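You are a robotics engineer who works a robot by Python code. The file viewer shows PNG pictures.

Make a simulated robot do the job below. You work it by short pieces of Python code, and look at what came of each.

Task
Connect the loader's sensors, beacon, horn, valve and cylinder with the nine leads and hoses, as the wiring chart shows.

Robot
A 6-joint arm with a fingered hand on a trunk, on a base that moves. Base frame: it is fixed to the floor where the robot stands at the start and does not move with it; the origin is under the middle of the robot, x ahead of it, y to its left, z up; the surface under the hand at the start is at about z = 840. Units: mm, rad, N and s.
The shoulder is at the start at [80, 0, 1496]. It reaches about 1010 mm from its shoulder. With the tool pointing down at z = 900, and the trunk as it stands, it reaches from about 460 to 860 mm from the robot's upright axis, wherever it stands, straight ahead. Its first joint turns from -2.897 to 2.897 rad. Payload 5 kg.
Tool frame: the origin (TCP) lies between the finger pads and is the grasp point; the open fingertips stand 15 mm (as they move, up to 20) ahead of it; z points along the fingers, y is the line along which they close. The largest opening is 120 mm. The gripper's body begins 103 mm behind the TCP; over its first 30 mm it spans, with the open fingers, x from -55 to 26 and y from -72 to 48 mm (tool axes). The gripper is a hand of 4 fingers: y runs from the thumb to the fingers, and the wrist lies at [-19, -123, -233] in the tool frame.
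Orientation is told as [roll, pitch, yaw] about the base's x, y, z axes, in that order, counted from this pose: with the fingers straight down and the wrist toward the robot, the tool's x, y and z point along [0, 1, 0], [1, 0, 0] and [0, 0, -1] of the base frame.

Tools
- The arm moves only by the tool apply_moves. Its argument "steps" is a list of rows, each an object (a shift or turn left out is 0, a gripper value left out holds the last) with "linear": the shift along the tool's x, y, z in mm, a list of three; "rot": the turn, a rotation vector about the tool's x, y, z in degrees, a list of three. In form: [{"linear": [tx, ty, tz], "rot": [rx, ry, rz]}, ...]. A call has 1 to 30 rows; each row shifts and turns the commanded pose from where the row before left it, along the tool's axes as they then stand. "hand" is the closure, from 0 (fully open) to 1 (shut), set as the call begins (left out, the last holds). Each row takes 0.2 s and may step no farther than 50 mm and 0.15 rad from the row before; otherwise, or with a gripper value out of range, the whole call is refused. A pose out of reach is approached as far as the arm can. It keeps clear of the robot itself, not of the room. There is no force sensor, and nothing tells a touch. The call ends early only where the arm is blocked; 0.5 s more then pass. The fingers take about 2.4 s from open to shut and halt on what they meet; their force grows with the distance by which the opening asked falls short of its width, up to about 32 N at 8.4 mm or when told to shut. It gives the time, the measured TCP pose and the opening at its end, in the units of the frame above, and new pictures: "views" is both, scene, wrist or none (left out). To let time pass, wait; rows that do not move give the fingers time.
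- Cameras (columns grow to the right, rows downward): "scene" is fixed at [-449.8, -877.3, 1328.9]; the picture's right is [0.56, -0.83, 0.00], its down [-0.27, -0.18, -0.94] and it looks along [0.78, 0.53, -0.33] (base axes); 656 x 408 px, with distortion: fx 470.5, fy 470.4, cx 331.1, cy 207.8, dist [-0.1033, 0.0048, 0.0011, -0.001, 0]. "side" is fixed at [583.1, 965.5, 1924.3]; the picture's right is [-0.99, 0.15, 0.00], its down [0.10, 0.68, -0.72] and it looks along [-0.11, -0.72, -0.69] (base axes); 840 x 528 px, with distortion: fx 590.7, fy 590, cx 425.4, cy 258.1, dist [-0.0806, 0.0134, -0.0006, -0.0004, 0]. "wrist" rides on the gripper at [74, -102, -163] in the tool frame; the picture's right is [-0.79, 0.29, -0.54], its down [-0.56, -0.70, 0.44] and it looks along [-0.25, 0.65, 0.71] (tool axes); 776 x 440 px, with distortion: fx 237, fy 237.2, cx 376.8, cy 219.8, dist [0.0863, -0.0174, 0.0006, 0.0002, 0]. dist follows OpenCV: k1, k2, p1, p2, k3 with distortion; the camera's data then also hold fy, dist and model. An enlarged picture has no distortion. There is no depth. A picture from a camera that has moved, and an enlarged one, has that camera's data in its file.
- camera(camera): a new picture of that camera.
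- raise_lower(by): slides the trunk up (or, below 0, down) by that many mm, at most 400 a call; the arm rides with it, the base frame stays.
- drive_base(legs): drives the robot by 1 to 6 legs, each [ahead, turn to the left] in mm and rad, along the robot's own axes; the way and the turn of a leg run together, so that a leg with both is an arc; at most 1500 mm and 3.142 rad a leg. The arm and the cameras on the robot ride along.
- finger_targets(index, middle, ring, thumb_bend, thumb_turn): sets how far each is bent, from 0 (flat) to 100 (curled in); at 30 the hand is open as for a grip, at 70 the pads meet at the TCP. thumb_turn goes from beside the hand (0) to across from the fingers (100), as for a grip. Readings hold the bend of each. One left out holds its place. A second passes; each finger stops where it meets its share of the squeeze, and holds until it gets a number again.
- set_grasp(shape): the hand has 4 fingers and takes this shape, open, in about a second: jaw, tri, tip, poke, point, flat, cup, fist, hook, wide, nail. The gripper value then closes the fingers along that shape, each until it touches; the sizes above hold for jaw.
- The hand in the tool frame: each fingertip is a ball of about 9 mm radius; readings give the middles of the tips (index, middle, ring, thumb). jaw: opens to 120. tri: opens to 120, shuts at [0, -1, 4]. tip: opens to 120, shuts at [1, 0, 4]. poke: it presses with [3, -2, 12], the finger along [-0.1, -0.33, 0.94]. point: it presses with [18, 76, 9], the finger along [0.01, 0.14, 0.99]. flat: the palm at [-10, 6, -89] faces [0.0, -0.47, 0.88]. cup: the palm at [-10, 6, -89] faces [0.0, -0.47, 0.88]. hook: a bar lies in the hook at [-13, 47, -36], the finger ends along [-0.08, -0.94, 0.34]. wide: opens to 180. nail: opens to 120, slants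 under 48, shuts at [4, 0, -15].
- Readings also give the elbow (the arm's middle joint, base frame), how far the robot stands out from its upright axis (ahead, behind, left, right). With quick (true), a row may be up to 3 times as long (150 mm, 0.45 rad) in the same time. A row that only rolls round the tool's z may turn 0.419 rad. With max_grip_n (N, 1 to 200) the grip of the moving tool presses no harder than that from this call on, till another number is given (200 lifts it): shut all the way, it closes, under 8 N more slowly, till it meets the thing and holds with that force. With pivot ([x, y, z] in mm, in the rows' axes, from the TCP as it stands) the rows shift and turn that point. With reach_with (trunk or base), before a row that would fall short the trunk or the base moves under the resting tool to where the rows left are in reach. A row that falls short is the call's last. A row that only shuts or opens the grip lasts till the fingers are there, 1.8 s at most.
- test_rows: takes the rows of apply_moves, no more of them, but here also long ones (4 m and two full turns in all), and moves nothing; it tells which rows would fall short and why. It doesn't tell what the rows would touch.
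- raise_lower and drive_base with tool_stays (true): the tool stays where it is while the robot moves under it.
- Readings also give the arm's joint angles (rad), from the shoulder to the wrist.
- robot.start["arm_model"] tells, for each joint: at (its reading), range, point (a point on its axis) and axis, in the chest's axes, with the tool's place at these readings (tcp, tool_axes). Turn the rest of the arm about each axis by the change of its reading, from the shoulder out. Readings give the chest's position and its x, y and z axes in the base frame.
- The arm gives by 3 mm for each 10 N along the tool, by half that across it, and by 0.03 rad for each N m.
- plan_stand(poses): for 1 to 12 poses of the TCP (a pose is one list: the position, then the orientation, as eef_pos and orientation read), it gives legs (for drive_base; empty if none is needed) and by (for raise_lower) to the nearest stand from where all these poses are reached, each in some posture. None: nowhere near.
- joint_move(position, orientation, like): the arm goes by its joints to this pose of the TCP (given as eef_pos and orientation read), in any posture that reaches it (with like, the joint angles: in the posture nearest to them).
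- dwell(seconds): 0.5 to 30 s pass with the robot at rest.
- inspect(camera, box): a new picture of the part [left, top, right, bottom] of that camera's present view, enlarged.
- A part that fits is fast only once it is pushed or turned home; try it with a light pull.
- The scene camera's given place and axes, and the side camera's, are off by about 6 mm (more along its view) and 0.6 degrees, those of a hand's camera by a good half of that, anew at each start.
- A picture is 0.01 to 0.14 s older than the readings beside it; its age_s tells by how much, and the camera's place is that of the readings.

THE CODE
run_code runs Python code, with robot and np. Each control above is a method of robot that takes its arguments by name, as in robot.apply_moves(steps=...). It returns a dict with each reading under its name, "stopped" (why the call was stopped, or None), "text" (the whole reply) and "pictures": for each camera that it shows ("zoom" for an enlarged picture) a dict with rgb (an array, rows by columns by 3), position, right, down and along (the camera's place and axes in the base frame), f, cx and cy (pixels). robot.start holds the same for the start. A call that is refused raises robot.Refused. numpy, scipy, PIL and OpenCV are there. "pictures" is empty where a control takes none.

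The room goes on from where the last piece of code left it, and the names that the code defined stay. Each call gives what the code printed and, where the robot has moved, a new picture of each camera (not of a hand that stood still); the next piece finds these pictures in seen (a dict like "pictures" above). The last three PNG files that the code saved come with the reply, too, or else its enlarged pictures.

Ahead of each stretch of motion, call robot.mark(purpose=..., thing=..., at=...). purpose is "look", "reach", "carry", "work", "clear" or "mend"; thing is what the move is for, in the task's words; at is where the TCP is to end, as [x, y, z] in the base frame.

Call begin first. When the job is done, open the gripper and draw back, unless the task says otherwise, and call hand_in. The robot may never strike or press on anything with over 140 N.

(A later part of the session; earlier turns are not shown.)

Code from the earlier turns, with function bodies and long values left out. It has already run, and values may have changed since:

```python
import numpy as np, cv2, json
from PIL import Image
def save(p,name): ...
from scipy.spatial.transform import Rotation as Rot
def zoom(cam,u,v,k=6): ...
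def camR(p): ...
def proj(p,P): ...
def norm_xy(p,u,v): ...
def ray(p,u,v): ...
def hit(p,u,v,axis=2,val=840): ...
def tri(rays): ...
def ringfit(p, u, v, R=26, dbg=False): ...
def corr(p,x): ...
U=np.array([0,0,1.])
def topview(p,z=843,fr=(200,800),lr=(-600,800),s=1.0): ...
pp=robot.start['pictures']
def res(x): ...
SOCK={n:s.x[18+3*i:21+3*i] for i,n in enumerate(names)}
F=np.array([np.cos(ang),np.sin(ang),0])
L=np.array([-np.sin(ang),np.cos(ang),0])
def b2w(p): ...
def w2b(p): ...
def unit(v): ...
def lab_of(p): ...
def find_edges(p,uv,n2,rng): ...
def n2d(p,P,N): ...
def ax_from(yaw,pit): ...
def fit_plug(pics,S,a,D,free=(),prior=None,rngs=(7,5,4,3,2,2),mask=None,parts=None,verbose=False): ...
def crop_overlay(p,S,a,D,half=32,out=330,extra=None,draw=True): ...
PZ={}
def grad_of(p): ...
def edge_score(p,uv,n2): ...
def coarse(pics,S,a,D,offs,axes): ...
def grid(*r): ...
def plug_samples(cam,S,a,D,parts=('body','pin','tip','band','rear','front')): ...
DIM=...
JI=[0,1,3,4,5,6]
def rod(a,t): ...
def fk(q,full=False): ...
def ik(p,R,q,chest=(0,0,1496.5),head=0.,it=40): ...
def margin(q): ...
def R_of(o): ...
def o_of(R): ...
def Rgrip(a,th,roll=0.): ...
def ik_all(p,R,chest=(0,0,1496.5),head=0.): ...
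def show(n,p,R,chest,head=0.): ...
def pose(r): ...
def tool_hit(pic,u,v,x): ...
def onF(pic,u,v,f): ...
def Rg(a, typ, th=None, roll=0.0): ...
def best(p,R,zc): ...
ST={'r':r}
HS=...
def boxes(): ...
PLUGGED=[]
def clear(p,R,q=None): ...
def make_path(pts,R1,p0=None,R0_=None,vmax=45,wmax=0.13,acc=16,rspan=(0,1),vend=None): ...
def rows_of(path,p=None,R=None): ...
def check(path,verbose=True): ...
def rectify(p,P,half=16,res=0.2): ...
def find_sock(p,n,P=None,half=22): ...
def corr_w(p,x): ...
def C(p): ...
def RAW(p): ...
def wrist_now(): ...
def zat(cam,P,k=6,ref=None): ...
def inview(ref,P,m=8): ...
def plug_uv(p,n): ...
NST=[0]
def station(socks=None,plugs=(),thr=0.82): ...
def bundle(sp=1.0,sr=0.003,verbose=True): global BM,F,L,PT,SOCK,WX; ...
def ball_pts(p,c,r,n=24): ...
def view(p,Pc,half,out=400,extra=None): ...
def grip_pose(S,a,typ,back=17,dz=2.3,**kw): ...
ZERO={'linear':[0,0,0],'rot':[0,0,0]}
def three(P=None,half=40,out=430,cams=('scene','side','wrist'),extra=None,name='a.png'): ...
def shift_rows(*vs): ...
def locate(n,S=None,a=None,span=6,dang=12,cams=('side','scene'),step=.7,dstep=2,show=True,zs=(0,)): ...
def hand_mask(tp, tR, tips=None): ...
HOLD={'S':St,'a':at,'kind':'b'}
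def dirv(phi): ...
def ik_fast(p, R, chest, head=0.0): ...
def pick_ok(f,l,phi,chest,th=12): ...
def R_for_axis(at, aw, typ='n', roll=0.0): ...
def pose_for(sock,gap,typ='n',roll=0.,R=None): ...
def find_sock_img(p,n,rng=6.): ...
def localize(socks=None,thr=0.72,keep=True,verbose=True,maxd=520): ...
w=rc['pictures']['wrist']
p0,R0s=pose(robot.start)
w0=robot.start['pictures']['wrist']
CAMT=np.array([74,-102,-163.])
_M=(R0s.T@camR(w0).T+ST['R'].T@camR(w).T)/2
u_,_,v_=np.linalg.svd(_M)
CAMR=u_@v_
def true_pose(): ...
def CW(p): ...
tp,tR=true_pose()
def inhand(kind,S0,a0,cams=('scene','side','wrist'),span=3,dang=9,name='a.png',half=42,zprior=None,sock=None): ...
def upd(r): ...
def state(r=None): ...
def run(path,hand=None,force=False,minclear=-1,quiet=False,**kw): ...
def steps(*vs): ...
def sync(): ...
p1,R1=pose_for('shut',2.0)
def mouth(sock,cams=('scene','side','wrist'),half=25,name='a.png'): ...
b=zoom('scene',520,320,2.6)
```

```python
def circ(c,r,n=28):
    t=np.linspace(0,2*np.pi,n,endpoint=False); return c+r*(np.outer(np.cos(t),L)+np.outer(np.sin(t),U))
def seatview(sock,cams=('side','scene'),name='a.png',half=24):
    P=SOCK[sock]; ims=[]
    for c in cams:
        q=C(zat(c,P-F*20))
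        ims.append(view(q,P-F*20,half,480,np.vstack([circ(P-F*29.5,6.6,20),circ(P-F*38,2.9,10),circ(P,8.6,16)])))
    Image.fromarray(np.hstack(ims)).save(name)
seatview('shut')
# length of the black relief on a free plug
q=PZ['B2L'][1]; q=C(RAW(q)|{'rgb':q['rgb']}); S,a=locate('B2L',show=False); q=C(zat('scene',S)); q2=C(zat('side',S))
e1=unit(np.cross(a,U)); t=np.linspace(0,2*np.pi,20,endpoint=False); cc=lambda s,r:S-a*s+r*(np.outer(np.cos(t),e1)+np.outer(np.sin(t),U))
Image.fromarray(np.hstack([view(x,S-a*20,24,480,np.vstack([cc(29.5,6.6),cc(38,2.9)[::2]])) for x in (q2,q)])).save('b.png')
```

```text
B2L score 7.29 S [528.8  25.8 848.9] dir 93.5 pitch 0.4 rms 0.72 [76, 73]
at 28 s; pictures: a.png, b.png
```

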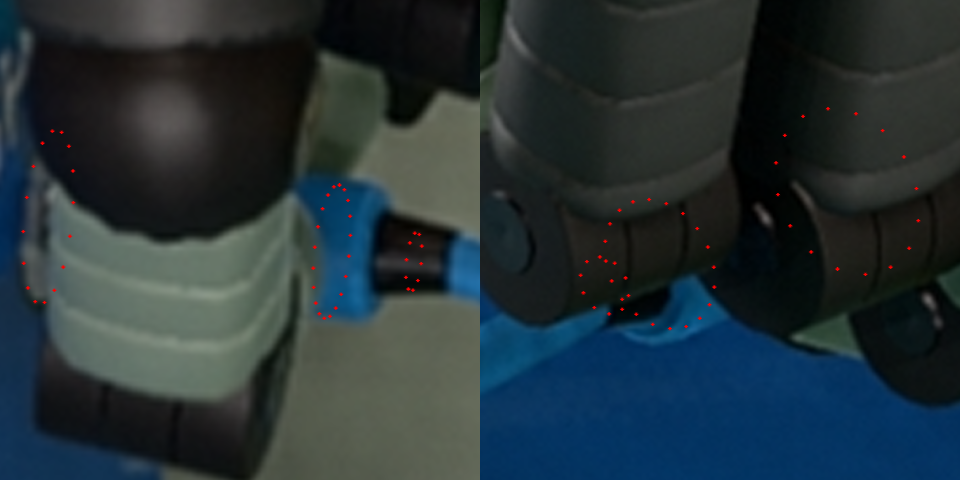

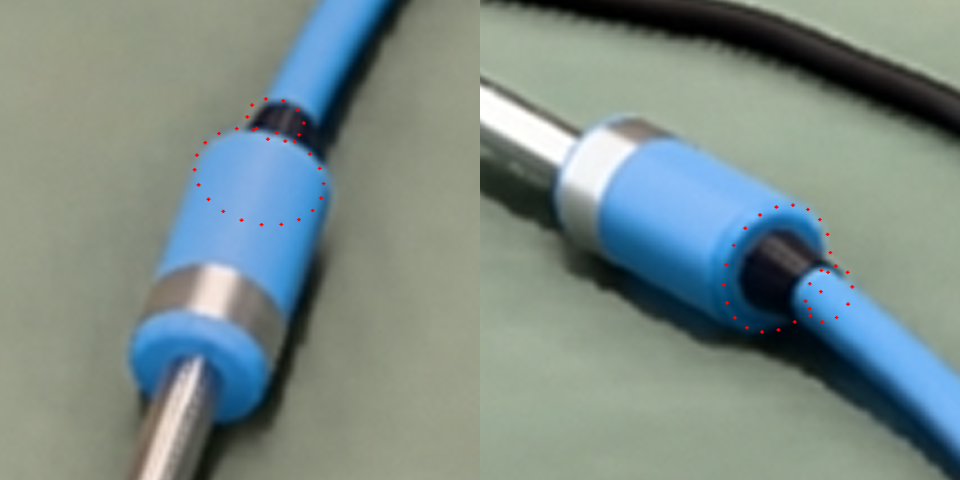

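```python
r=run(steps([1.5,0,0],[1.5,0,0]),minclear=-5,quiet=True)
seatview('shut')
```

```text
t 28.5 cmd b [ 708.2 -417.7  881. ] read-cmd [-1.3 -0.4  1. ] [-0.13 -0.21 -0.13] open 5.5 tips [5.5, 10.3, -14.6] [1.2, -15.2, -17.4] chest 1390.0 tilt [-0.0009, 0.0004] stopped None
at 29 s; pictures: scene, wrist, side, a.png
```

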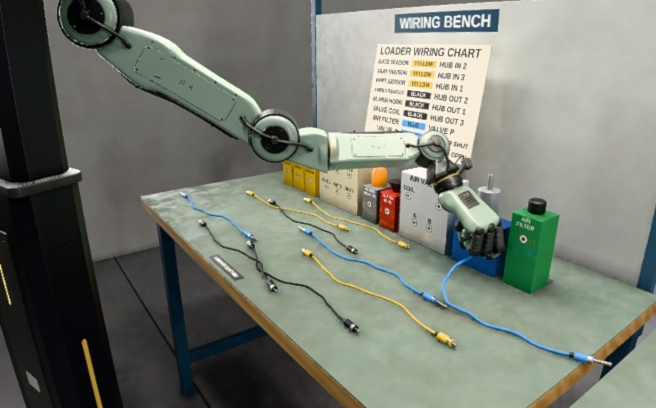

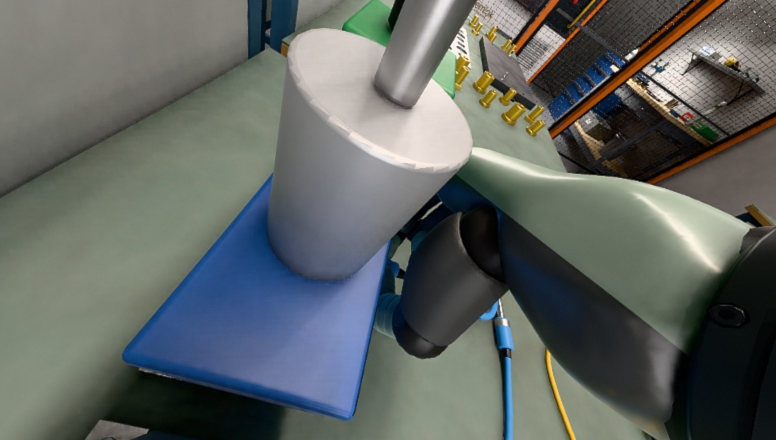

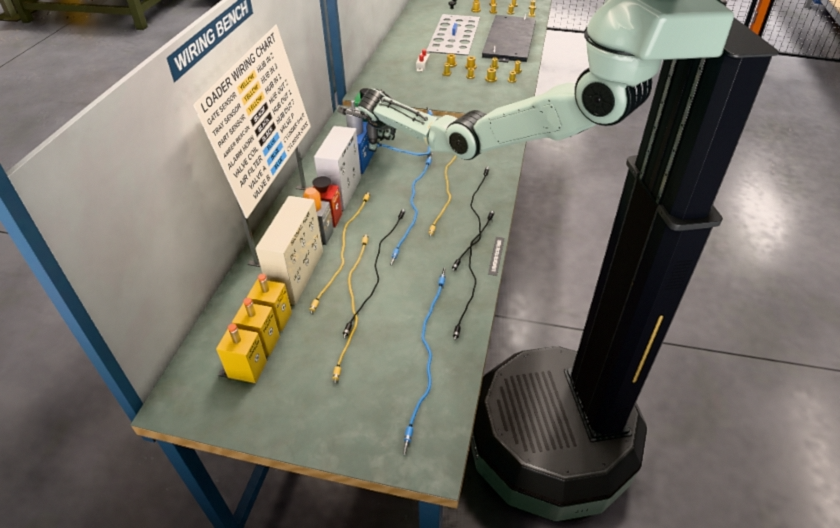

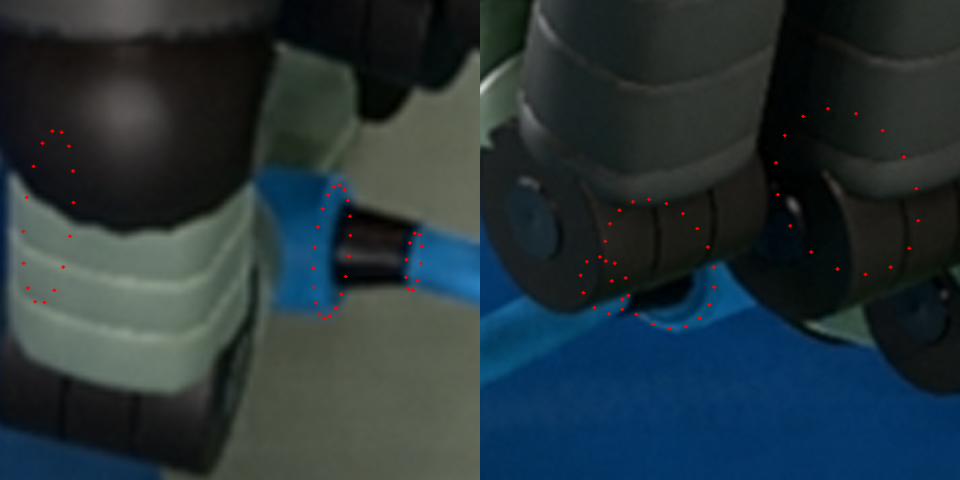

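```python
r=run(steps([-3,0,0],[-3,0,0]),minclear=-5,quiet=True)
seatview('shut')
S,a=locate('B3R',S=hit(C(pp['scene']),593,359,2,849),a=dirv(-60),span=10,dang=20,cams=('scene',))
```

```text
t 29.4 cmd b [ 702.2 -417.7  881. ] read-cmd [2.1 0.3 2.2] [-0.13 -0.16  0.16] open 4.8 tips [5.8, 9.8, -13.7] [2.8, -15.6, -17.4] chest 1390.0 tilt [0.0003, -0.0003] stopped None
B3R score 4.0 S [ 597.6 -737.1  850.4] dir -66.2 pitch -0.9 rms 0.57 [76]
at 29 s; pictures: scene, wrist, side, a.png, loc.png
```

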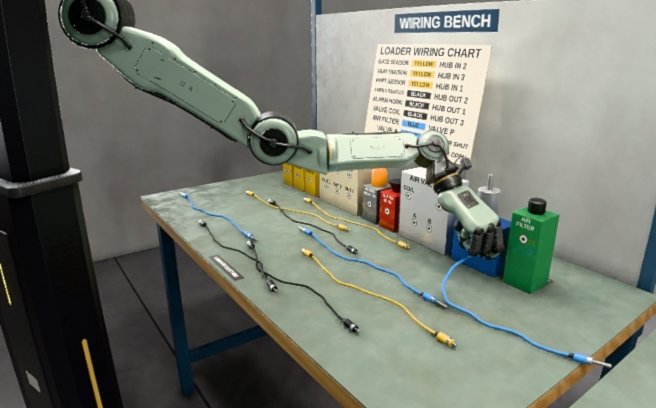

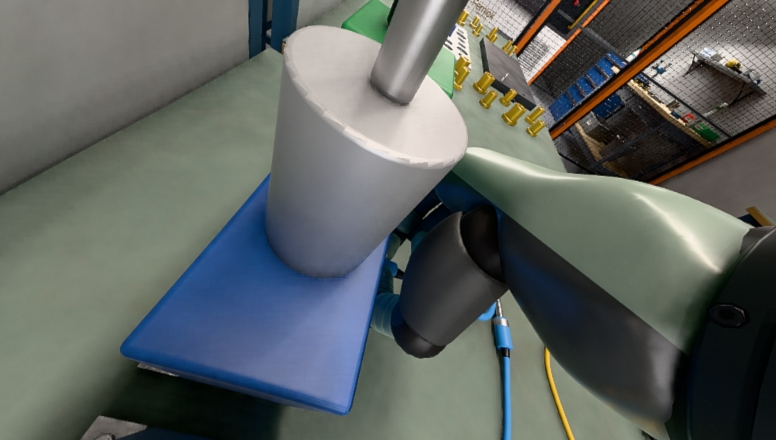

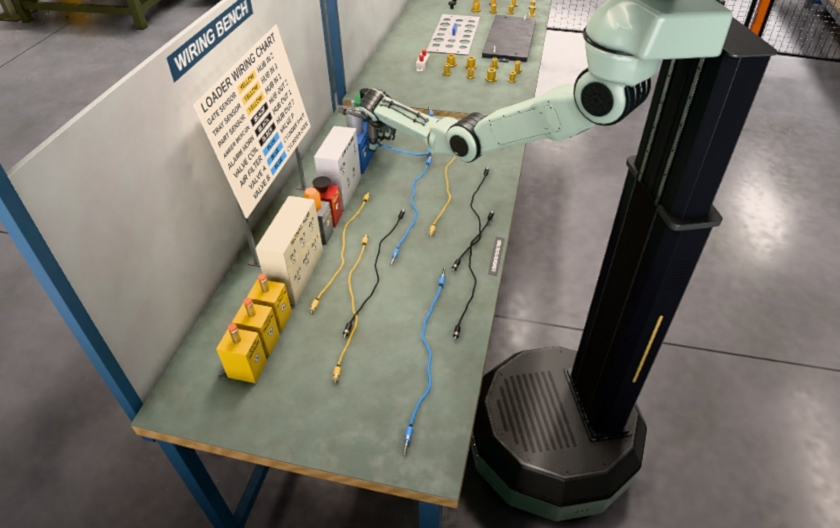

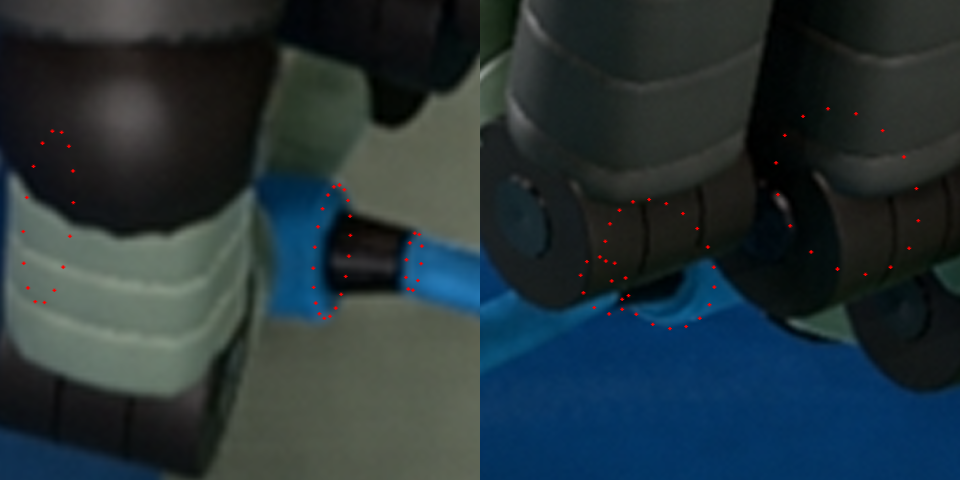

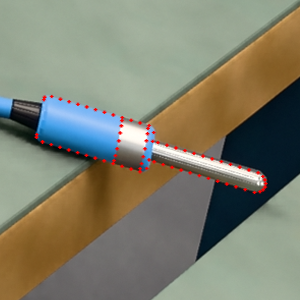

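```python
PLUGGED.append('shut')
S,a=locate('B2R',span=8)
PAD=np.array([4.0,-1.6,-15.6])
gp,gR=grip_pose(S,a,'m',back=22,dz=1.0,th=47)
print(w2b(gp))
robot.mark(purpose='clear',thing='blue hose plug in CYLINDER SHUT',at=list(map(float,ST['p']-F*25+U*30)))
r=upd(robot.apply_moves(steps=[ZERO],hand=0.82)); state()
robot.mark(purpose='reach',thing='plug of the second blue hose',at=list(map(float,gp)))
path=make_path([ST['p']+b2w([-14,0,22]),b2w([610,-425,945]),gp+U*32],gR,vmax=36,rspan=(0.15,0.95))
r=run(path,hand=0.79,minclear=-3)
Z_,ob=localize(thr=0.6)
sync()
pics=three(P=S-a*15+U*15,half=60)
```

```text
B2R score 7.21 S [ 535.9 -444.9  849.2] dir -91.7 pitch 0.2 rms 0.69 [67, 75]
[ 537.73804655 -437.07314763  842.49827408]
t 30.9 cmd b [ 702.2 -417.7  881. ] read-cmd [2.  0.2 2.5] [-0.01 -0.11  0.04] open 24.0 tips [3.9, 21.0, -14.1] [3.1, -21.0, -16.5] chest 1389.9 tilt [0.0, -0.0002] stopped None
18 rows; ik True margin 0.65 maxdq 0.17 clear [(4.9, 'plug_shut', 'ttip'), (10.8, 'cyl', 'tIP'), (14.3, 'filter', 'iPIP'), (30.3, 'table', 'itip')] qend [ 1.1   0.21  1.62 -0.09 -0.83 -0.96]
t 35.0 cmd b [ 537.7 -437.1  874.5] read-cmd [1.2 0.9 2.4] [-0.1   0.   -0.07] open 25.4 tips [4.2, 21.8, -14.5] [2.8, -22.3, -16.0] chest 1390.0 tilt [0.0001, -0.0001] stopped None
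loc dev b [-0.39 -1.63  0.92] [-0.01 -0.02 -0.04] {'open': (0.93, 0.1)} missed []
true-cmd [ 1.46 -1.11  2.06] [-0.05 -0.01 -0.07]
at 35 s; pictures: scene, wrist, side, loc.png, a.png
```

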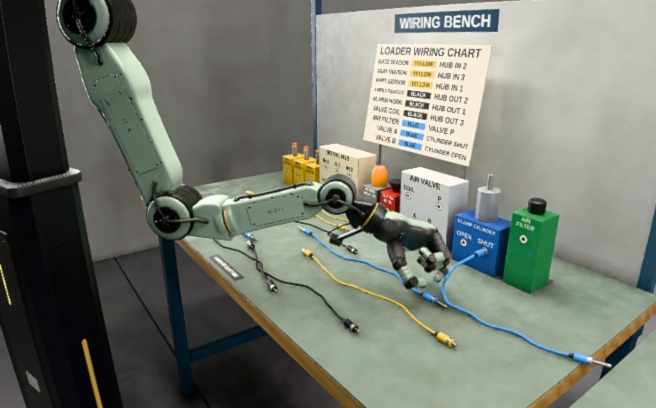

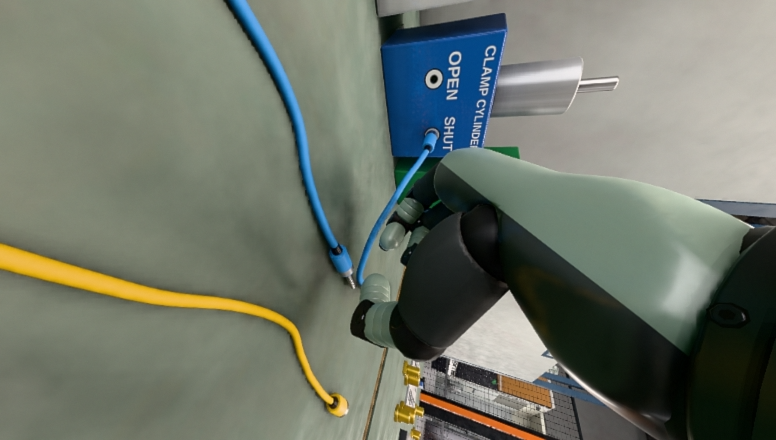

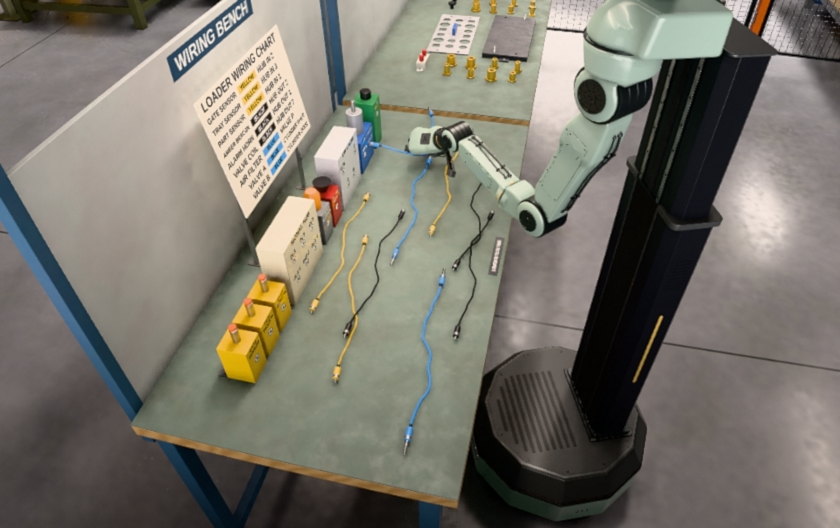

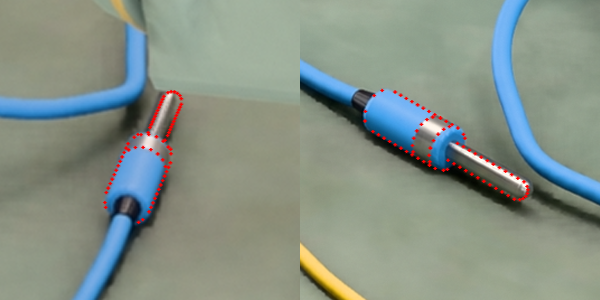

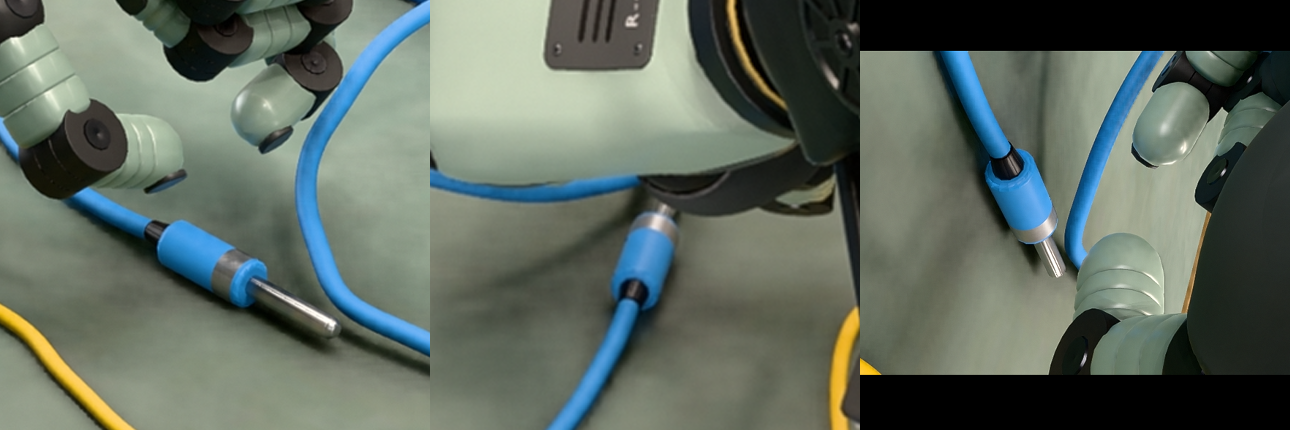

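```python
TZ=841.8
gp,gR=grip_pose(S,a,'m',back=22,dz=-0.3,th=47)
r=run(make_path([gp+U*12,gp],gR,vmax=14,acc=7),minclear=-6)
Z_,ob=localize(thr=0.6)
tp,tR=true_pose(); print('true-cmd',w2b(tp-ST['p']).round(2)); print(w2b(np.array(r['fingertips'])[[0,3]]@tR.T+tp),w2b(S-a*22))
pics=three(P=S-a*15+U*5,half=42)
```

```text
5 rows; ik True margin 0.96 maxdq 0.03 clear [(-3.0, 'table', 'itip'), (84.6, 'plug_shut', 'iPIP'), (122.0, 'cyl', 'iPIP')] qend [ 1.1   0.2   1.53 -0.09 -0.74 -0.95]
t 36.4 cmd b [ 537.7 -437.1  841.2] read-cmd [0.  1.8 1.4] [-0.16 -0.22 -0.07] open 25.9 tips [4.2, 21.8, -14.5] [2.2, -23.3, -15.9] chest 1389.5 tilt [-0.0002, 0.0002] stopped None
loc dev b [-0.57 -1.89  2.08] [-0.01 -0.04 -0.04] {'open': (0.92, 0.1)} missed []
true-cmd [-0.78 -0.61  2.08]
[[ 559.15179195 -424.89028895  850.12143184]
 [ 514.05754571 -423.80983092  852.42611537]] [ 536.55410548 -422.89512957  849.21203369]
at 36 s; pictures: scene, wrist, side, a.png
```

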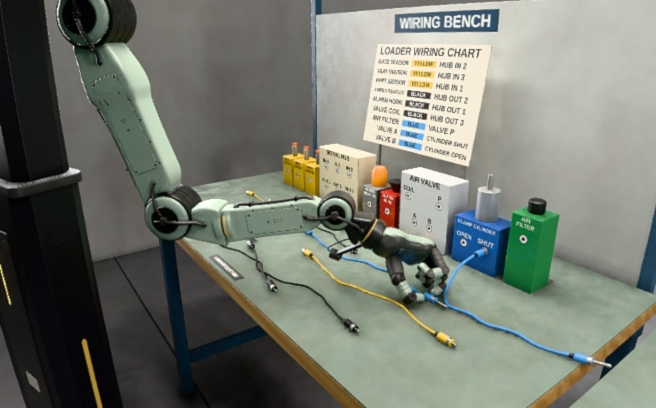

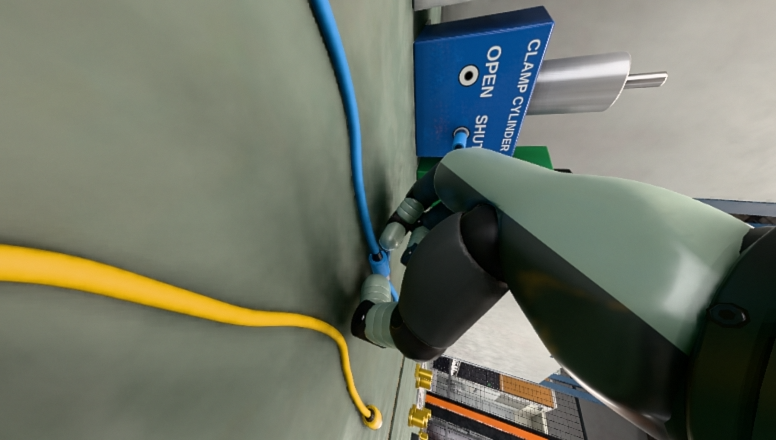

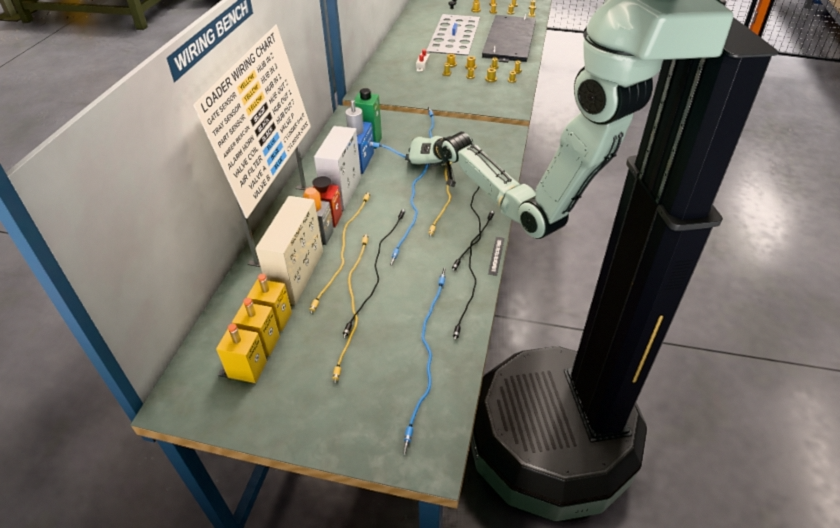

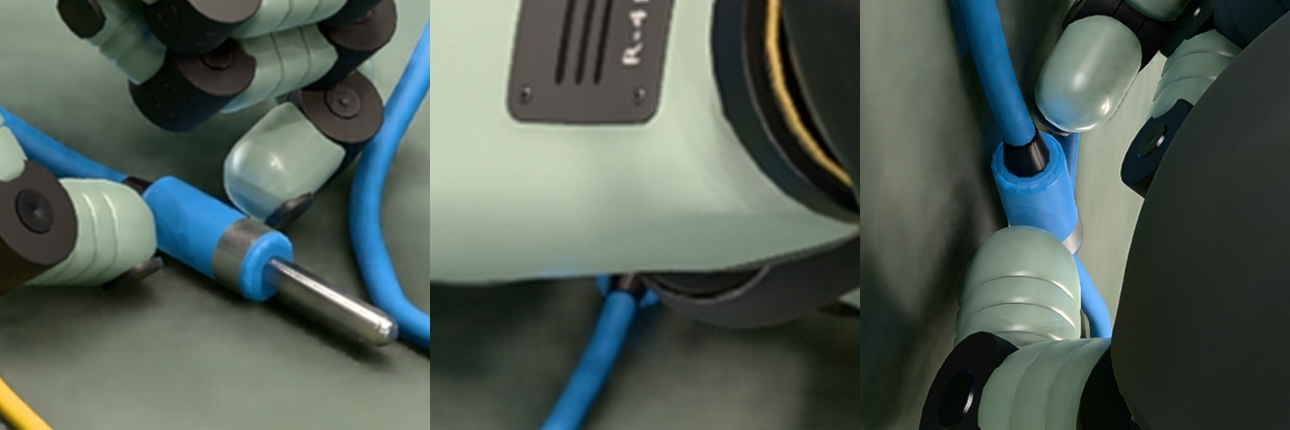

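```python
r=upd(robot.apply_moves(steps=[ZERO],hand=1.0,max_grip_n=8)); state()
pics=three(P=S-a*15+U*5,half=42,name='b.png')
```

```text
t 37.1 cmd b [ 537.7 -437.1  841.2] read-cmd [1.4 2.2 1. ] [-0.11 -0.34 -0.07] open 17.5 tips [4.0, 16.6, -14.9] [3.5, -18.2, -15.8] chest 1389.5 tilt [0.0, 0.0001] stopped None
at 37 s; pictures: scene, wrist, side, b.png
```

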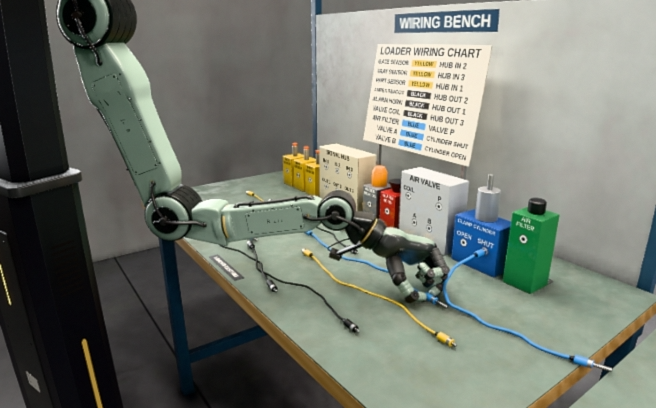

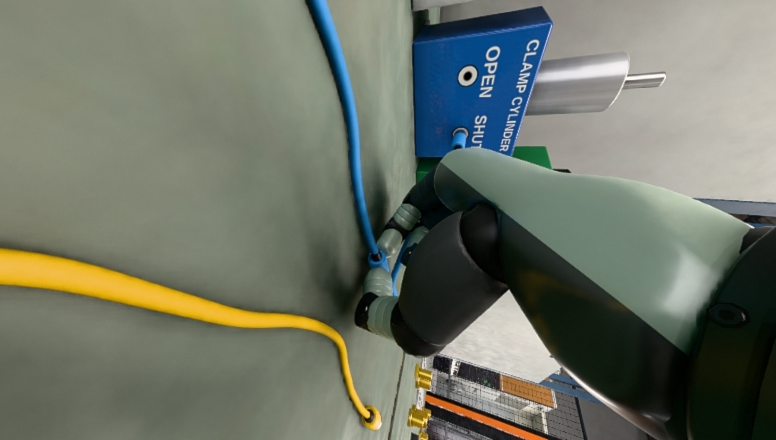

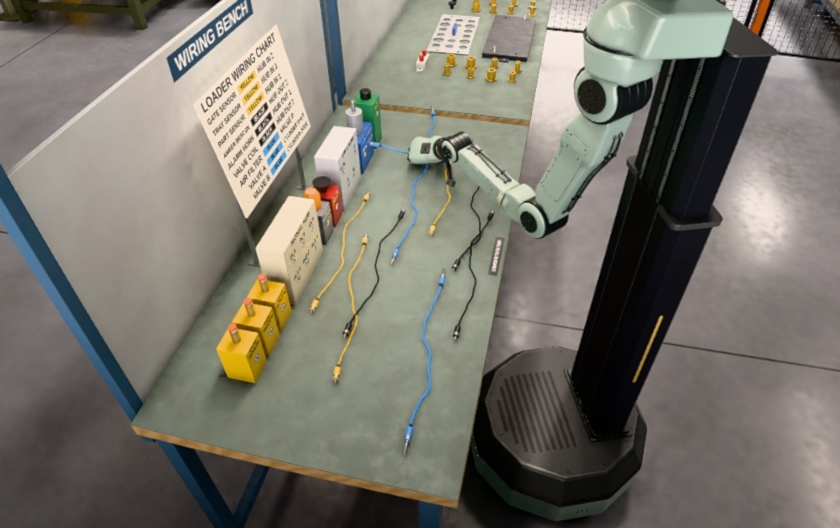

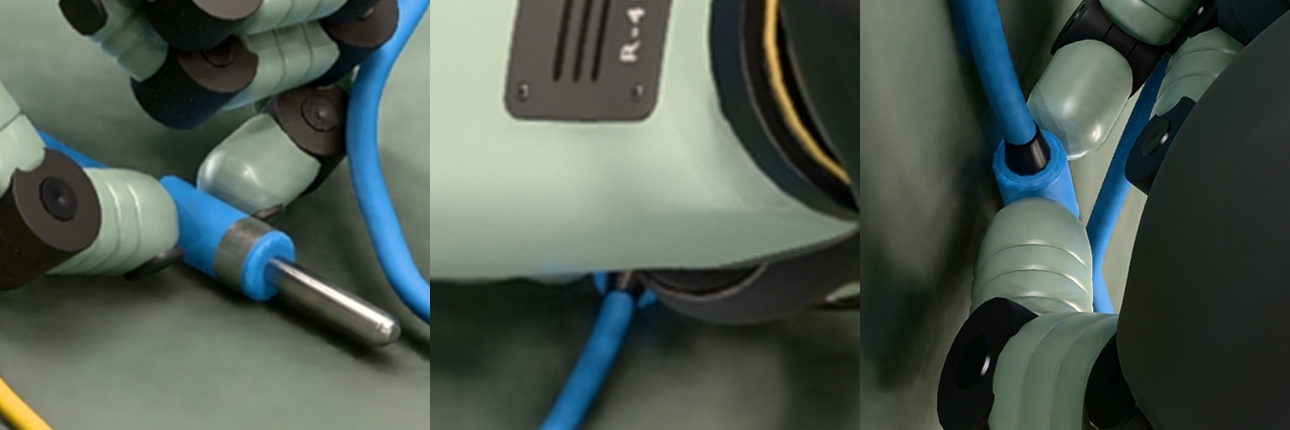

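```python
r=run(steps([0,0,1.2],[0,0,0],[0,0,0]),hand=1.0,max_grip_n=12,minclear=-6,quiet=True)
pics=three(P=S-a*15+U*5,half=42,name='b.png')
```

```text
t 38.5 cmd b [ 537.7 -437.1  842.4] read-cmd [1.3 2.1 0.2] [-0.05 -0.34 -0.18] open 7.5 tips [5.2, 11.9, -14.1] [2.9, -15.2, -16.6] chest 1389.4 tilt [0.0, 0.0002] stopped None
at 38 s; pictures: scene, wrist, side, b.png
```

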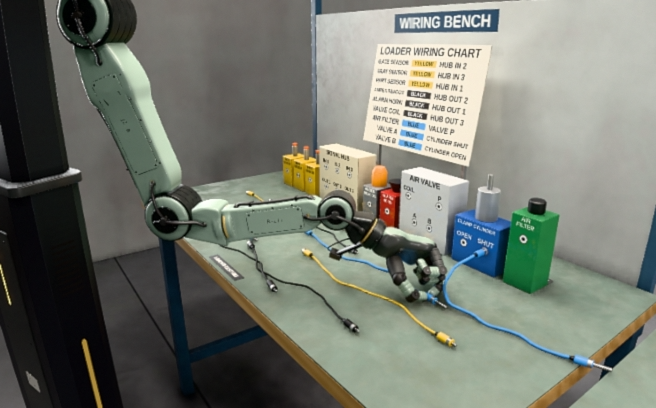

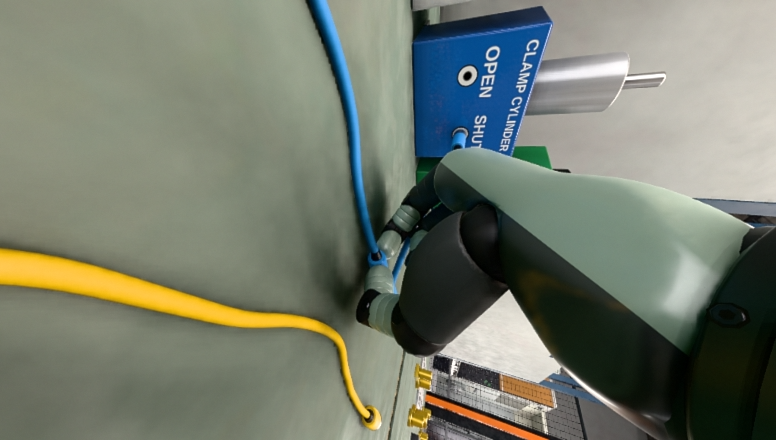

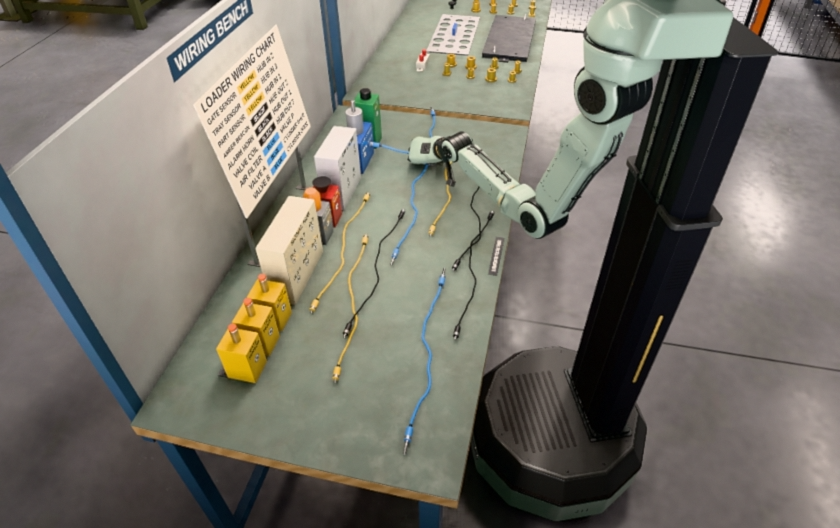

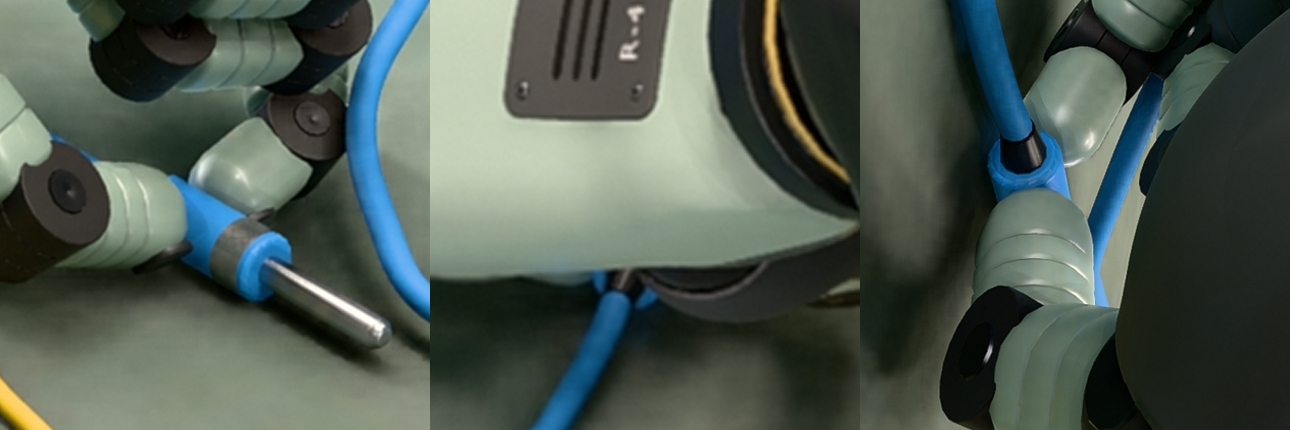

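```python
HOLD={'kind':'b','S':ST['R'].T@(S-ST['p']),'a':ST['R'].T@a}
def inhand(kind,S0,a0,cams=('scene','side','wrist'),span=3,dang=9,name='a.png',half=42,zprior=None,sock=None,out=400):
    D=DIM[kind]; p,R=true_pose(); S=R@S0+p; a=R@a0; mk=hand_mask(p,R)
    pics=[]
    for c in cams:
        q=C(zat(c,S,k=6 if c!='wrist' else 4.5)); pics.append(CW(q) if c=='wrist' else q)
    def mk2(q,P): return mk(q,P)&(P@F<SOCK['out2']@F-0.3)
    e1=unit(np.cross(a,U)); e2=np.cross(a,e1); g=np.arange(-span,span+.01,0.5); offs=grid(g,g,g); best=(-1e9,)
    G=S-a*18; use=[q for q in pics if mk2(q,plug_samples(q,S,a,D)[0]).sum()>=8]
    pen=0.01*(offs**2).sum(1)
    for d1 in np.radians(np.arange(-dang,dang+.1,3)):
      for d2 in np.radians(np.arange(-dang,dang+.1,3)):
        ax=unit(a+e1*d1+e2*d2); S1=G+ax*18; sc=-pen
        for q in use:
            P,N,tg=plug_samples(q,S1,ax,D); m=mk2(q,P)
            if m.sum()<4: continue
            uv,n2=n2d(q,P[m],N[m]); dd=proj(q,S1+offs)-proj(q,S1)
            sc=sc+edge_score(q,uv[None]+dd[:,None],n2[None])*np.sqrt(m.sum()/60)
        j=sc.argmax()
        if sc[j]>best[0]: best=(sc[j],S1+offs[j],ax)
    _,S1,a1=best
    mid=np.array([4.2,-2.2,-15.6])
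    def gp_(s,b):
        st,bt=R.T@(s-p),R.T@b; return st+bt*((mid-st)@bt)
    def low(s,b):
        bt=R.T@b; n=unit(np.cross(bt,[0,1,0])); n=n*np.sign(n[2]); return (gp_(s,b)-mid)@n
    prior=None if zprior is None else (lambda s,b:np.array([(low(s,b)-zprior[0])/zprior[1]]))
    S2,a2,d,info=fit_plug(use,S1,a1,D,rngs=(3,2,2,1.5),mask=mk2,prior=prior)
    ims=[]
    for q in pics:
        P,N,tg=plug_samples(q,S2,a2,D); m=mk2(q,P); ims.append(view(q,S2+a2*(D['Lp']-D['Lb']+(10 if sock else 0))/2,half,out,P[m] if m.any() else None))
    Image.fromarray(np.hstack(ims)).save(name)
    St,at=R.T@(S2-p),R.T@a2
    print('in hand: back %.1f low %.2f y %.2f'%(np.linalg.norm(St-gp_(S2,a2)),low(S2,a2),gp_(S2,a2)[1]),'theta %.1f yaw %.1f'%(np.degrees(np.arctan2(at[2],abs(at[0]))),np.degrees(np.arcsin(at[1]))),'rms',info['rms'].round(2),[q['cam'] for q in use],info['n'],'sd',info['sd'][:3].round(2),np.degrees(info['sd'][3:5]).round(2))
    if sock: print('  tip-socket b',w2b(S2+a2*D['Lp']-SOCK[sock]).round(2),'shoulder',w2b(S2-SOCK[sock]).round(2),'axis L %.1f U %.1f deg'%tuple(np.degrees(w2b(a2)[1:])))
    ST['plugw']=(S2,a2)
    return St,at,pics
robot.mark(purpose='carry',thing='blue hose plug to VALVE B',at=list(map(float,SOCK['B']-F*20)))
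r=run(steps([0,0,6],[0,0,10],[0,2,14],[0,5,14],[0,5,8]),minclear=-6,quiet=True)
Z_,ob=localize(thr=0.6)
St,at,pics=inhand('b',HOLD['S'],HOLD['a'],span=4,dang=15)
```

```text
t 40.0 cmd b [ 537.7 -425.1  894.4] read-cmd [ 1.1  2.2 -1.3] [ 0.02 -0.06 -0.01] open 7.4 tips [5.2, 11.9, -14.1] [3.3, -16.5, -17.0] chest 1389.4 tilt [0.0001, -0.0002] stopped None
loc dev b [ 0.24 -0.41  2.  ] [-0.02 -0.04 -0.01] {'open': (0.91, 0.1)} missed []
in hand: back 22.2 low 3.34 y -0.83 theta 44.4 yaw -2.5 rms 0.72 ['scene', 'wrist'] [63, 15] sd [0.21 0.12 0.11] [0.43 0.3 ]
at 40 s; pictures: scene, wrist, side, a.png
```

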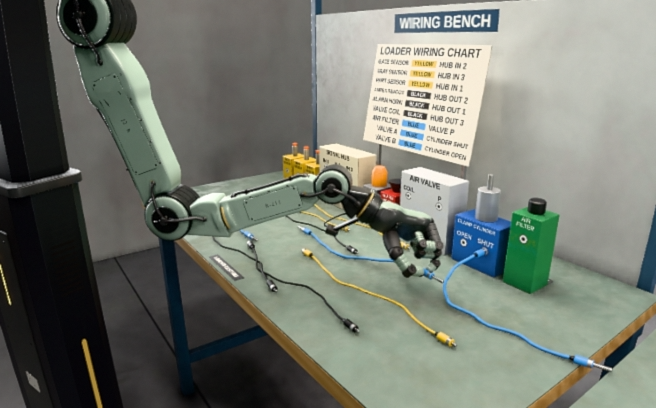

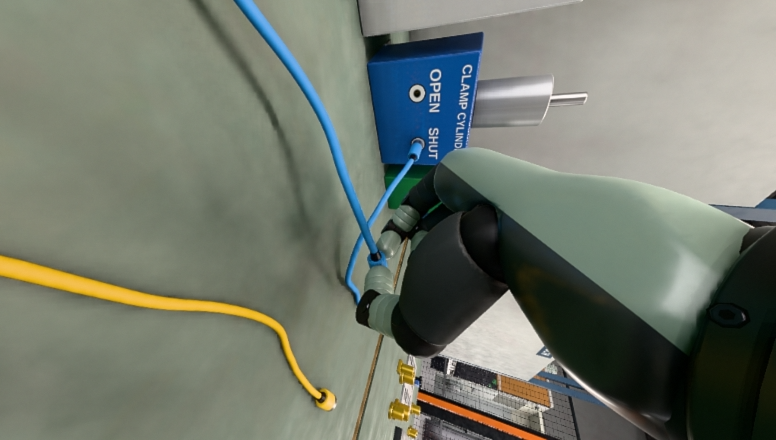

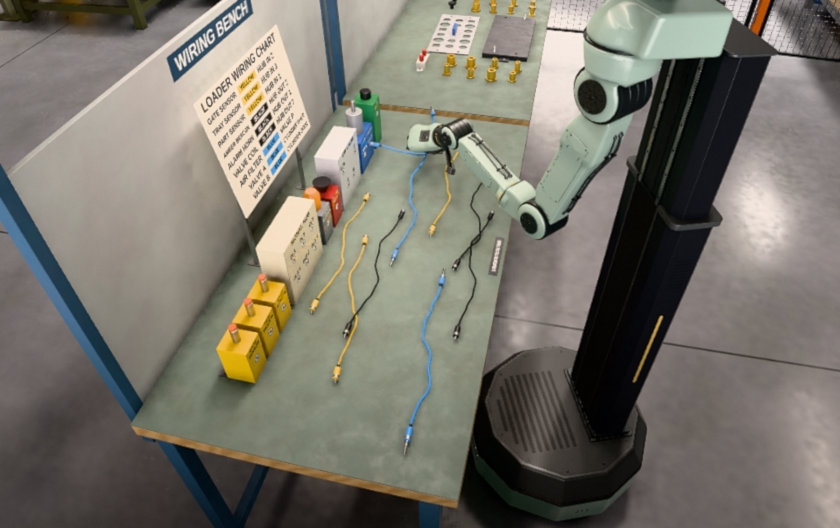

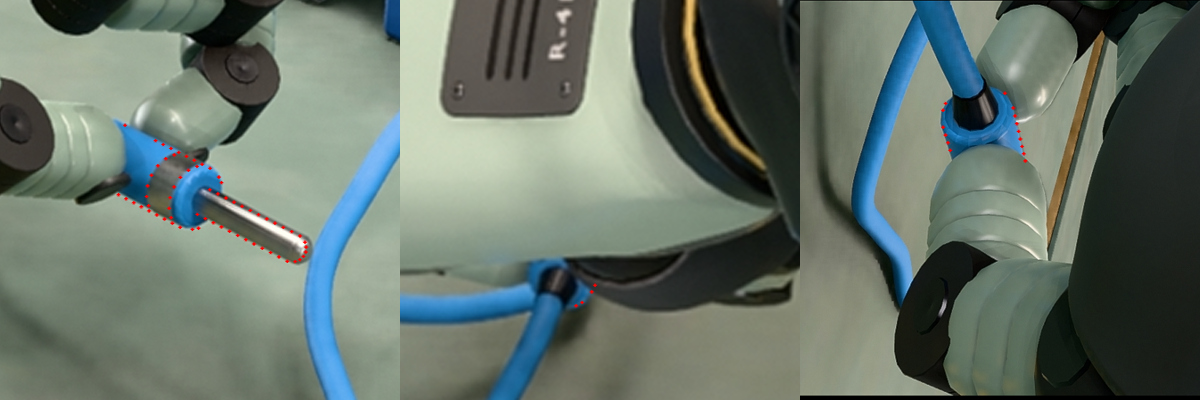

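```python
HOLD['S'],HOLD['a']=St,at
p1,R1=pose_for('B',22,'m')
print(w2b(p1))
path=make_path([b2w([570,-340,905]),b2w([620,-262,897]),p1],R1,vmax=36)
r=run(path,hand=1.0,max_grip_n=22)
Z_,ob=localize(thr=0.6)
St,at,pics=inhand('b',HOLD['S'],HOLD['a'],sock='B',half=50)
```

```text
[ 662.90054337 -245.06762316  891.965451  ]
15 rows; ik True margin 0.35 maxdq 0.16 clear [(48.4, 'table', 'itip'), (51.6, 'valve', 'rDIP'), (68.2, 'cyl', 'tIP'), (92.0, 'plug_shut', 'iPIP')] qend [ 1.11  0.59  1.1   0.97 -1.66 -2.52]
t 43.5 cmd b [ 662.9 -245.1  892. ] read-cmd [0.4 1.7 0.2] [ 0.07 -0.24 -0.09] open 5.2 tips [6.6, 11.0, -14.2] [4.1, -15.9, -16.4] chest 1389.5 tilt [0.0, -0.0002] stopped None
loc dev b [1.56 0.28 1.  ] [ 0.   -0.03 -0.06] {'out3': (0.89, 0.2), 'P': (0.93, 0.1)} missed []
in hand: back 21.1 low 5.23 y -1.85 theta 46.0 yaw -4.1 rms 0.52 ['side', 'wrist'] [43, 14] sd [0.11 0.2  0.15] [0.55 0.36]
  tip-socket b [-22.09  -1.26  -3.55] shoulder [-51.87  -0.35  -2.82] axis L -1.7 U -1.4 deg
at 44 s; pictures: scene, wrist, side, a.png
```

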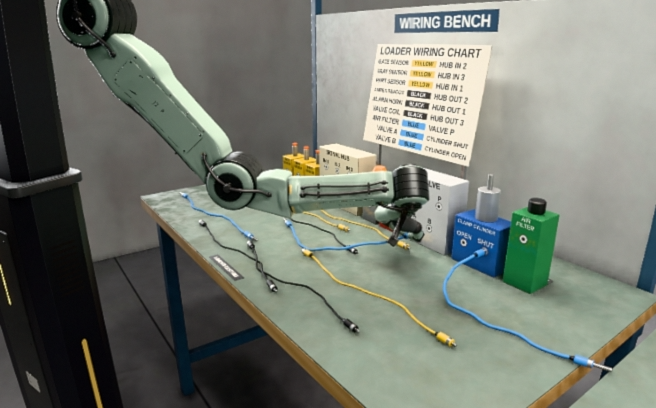

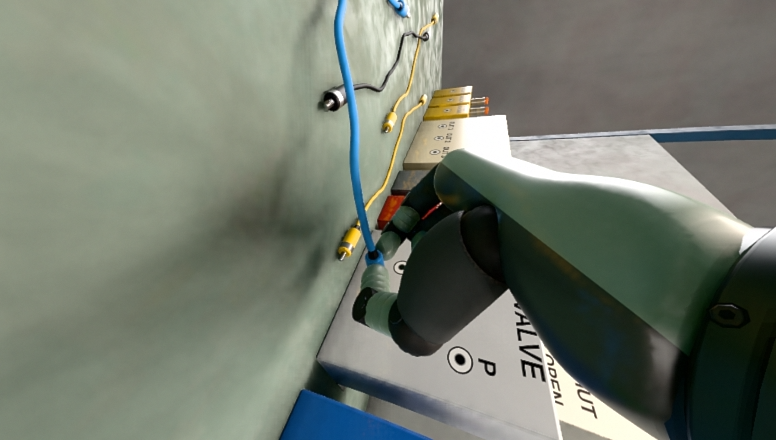

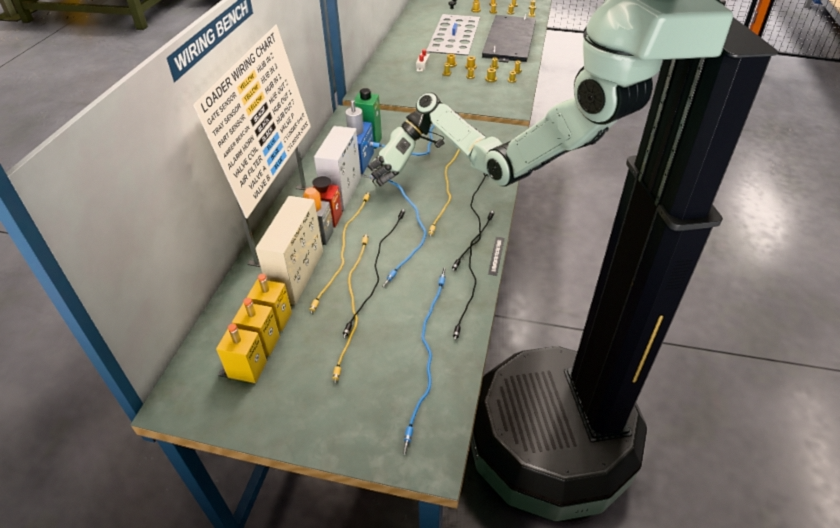

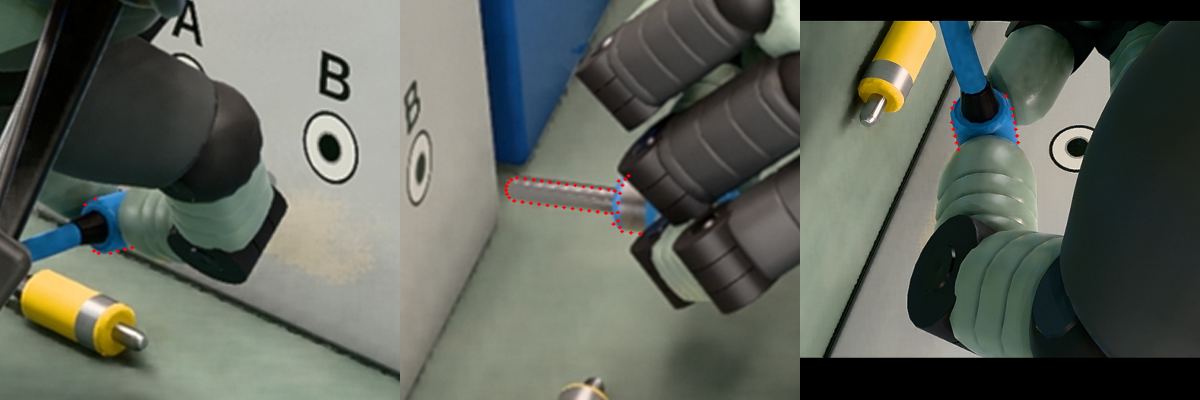

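```python
_ps_old=plug_samples
def plug_samples(cam,S,a,D,parts=('body','pin','tip','band','rear','front','relief')):
    P,N,tg=_ps_old(cam,S,a,D,parts)
    if 'relief' not in parts: return P,N,tg
    o=np.array(cam['position']); v=unit(S-o); e1=unit(np.cross(a,v)); e2=np.cross(e1,a); front=(a@v)<0
    ps=[P];ns=[N]
    def arc(r,s,th,t):
        n=np.outer(np.sin(th),e1)-np.outer(np.cos(th),e2); Q=S+a*s+n*r; T=np.outer(np.cos(th),e1)+np.outer(np.sin(th),e2)
        M=np.cross(T,Q-o); ps.append(Q); ns.append(M/np.linalg.norm(M,axis=1)[:,None]); tg.extend([t]*len(th))
    tn=abs(a@v)/np.sqrt(1-(a@v)**2)
    s0=min(6.,1+(D['R']*tn*0.85 if front else 0))
    for sg in (1,-1):
        ss=np.linspace(s0,7,3); ps.append(S-np.outer(D['Lb']+ss,a)+np.outer(D['r1']+(D['r2']-D['r1'])*ss/8,e1)*sg); ns.append(np.tile(sg*e1,(3,1))); tg.extend(['rel']*3)
    if front: arc(D['r2'],-D['Lb']-8,np.radians([-40,-20,0,20,40]),'relend')
    else: arc(D['r1'],-D['Lb'],np.radians([-70,-35,0,35,70]),'relbase')
    return np.vstack(ps),np.vstack(ns),tg
for k in 'yb': DIM[k].update(r1=4.1,r2=2.9)
wz=[]
for n in ['Y3L','B2L','Y3R','B1R']:
    try:
        S_,a_=locate(n,show=False,span=3,dang=6) if n!='B2L' else (None,None)
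        if S_ is None: continue
        pz=[C(zat(c,S_)) for c in ('side','scene')]
        S2,a2,d,info=fit_plug(pz,S_,a_,DIM[n[0].lower()],free=('r1','r2','Lb'),rngs=(2,2)); print(n,{k:round(float(d[k]),2) for k in('r1','r2','Lb')},info['rms'])
    except Exception as e: print(n,e)
def hand_mask(tp,tR,tips=None,shrink=0.):
    t=np.array(ST['r']['fingertips']) if tips is None else tips
    i,th=t[0],t[3]; di=i-HS[0,:3]; dt=th-HS[5,:3]
    caps=[(i,HS[1,:3]+di*.9,9.3),(HS[1,:3]+di*.9,HS[2,:3]+di*.6,12),(HS[2,:3]+di*.6,HS[4,:3],13),(th,HS[6,:3]+dt*.9,9.8),(HS[6,:3]+dt*.9,HS[7,:3]+dt*.5,12.5),(HS[7,:3]+dt*.5,HS[8,:3],19),
          (np.array([-12,-4,-43.]),np.array([-12,26,-42.]),13),(np.array([-12,26,-42.]),np.array([-10,32,-95.]),13),(np.array([-37,-10,-52.]),np.array([-37,18,-46.]),13),(np.array([-37,18,-46.]),HS[13,:3],14),(HS[14,:3],HS[17,:3],40),(HS[18,:3],HS[18,:3]+1,24)]
    caps=[(tR@a+tp,tR@b+tp,r) for a,b,r in caps]
    cs=np.vstack([np.linspace(a,b,8) for a,b,r in caps]); rs=np.repeat([r for a,b,r in caps],8)
    def mask(p,P):
        o=p['position']; d=o-P; n=np.linalg.norm(d,axis=1); d=d/n[:,None]
        k=len(cs)-(8 if p['cam']=='wrist' else 0)
        rel=cs[None,:k]-P[:,None]; s=np.clip((rel*d[:,None]).sum(2),0,n[:,None])
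        return (np.linalg.norm(rel-s[...,None]*d[:,None],axis=2)>rs[:k]).all(1)
    return mask
St,at,pics=inhand('b',St,at,sock='B',half=45,span=2,dang=3)
```

```text
Y3L score 8.47 S [454.6 -88.  848.9] dir 90.6 pitch 0.1 rms 0.58 [67, 68]
Y3L {'r1': 4.34, 'r2': 2.77, 'Lb': 29.88} 0.5417725764595401
Y3R score 5.36 S [ 455.5 -557.8  848.2] dir -90.1 pitch -0.4 rms 0.57 [17, 71]
Y3R {'r1': 3.57, 'r2': 3.17, 'Lb': 29.59} 0.6086758172220929
B1R score 6.98 S [389.9  66.6 848.5] dir -87.3 pitch -0.7 rms 0.61 [85, 83]
B1R {'r1': 4.2, 'r2': 2.54, 'Lb': 29.8} 0.5837504571398395
in hand: back 21.2 low 5.19 y -1.90 theta 46.0 yaw -3.9 rms 0.59 ['side', 'wrist'] [50, 27] sd [0.09 0.14 0.11] [0.33 0.23]
  tip-socket b [-22.    -1.07  -3.47] shoulder [-51.78  -0.3   -2.77] axis L -1.5 U -1.3 deg
at 44 s; pictures: a.png
```

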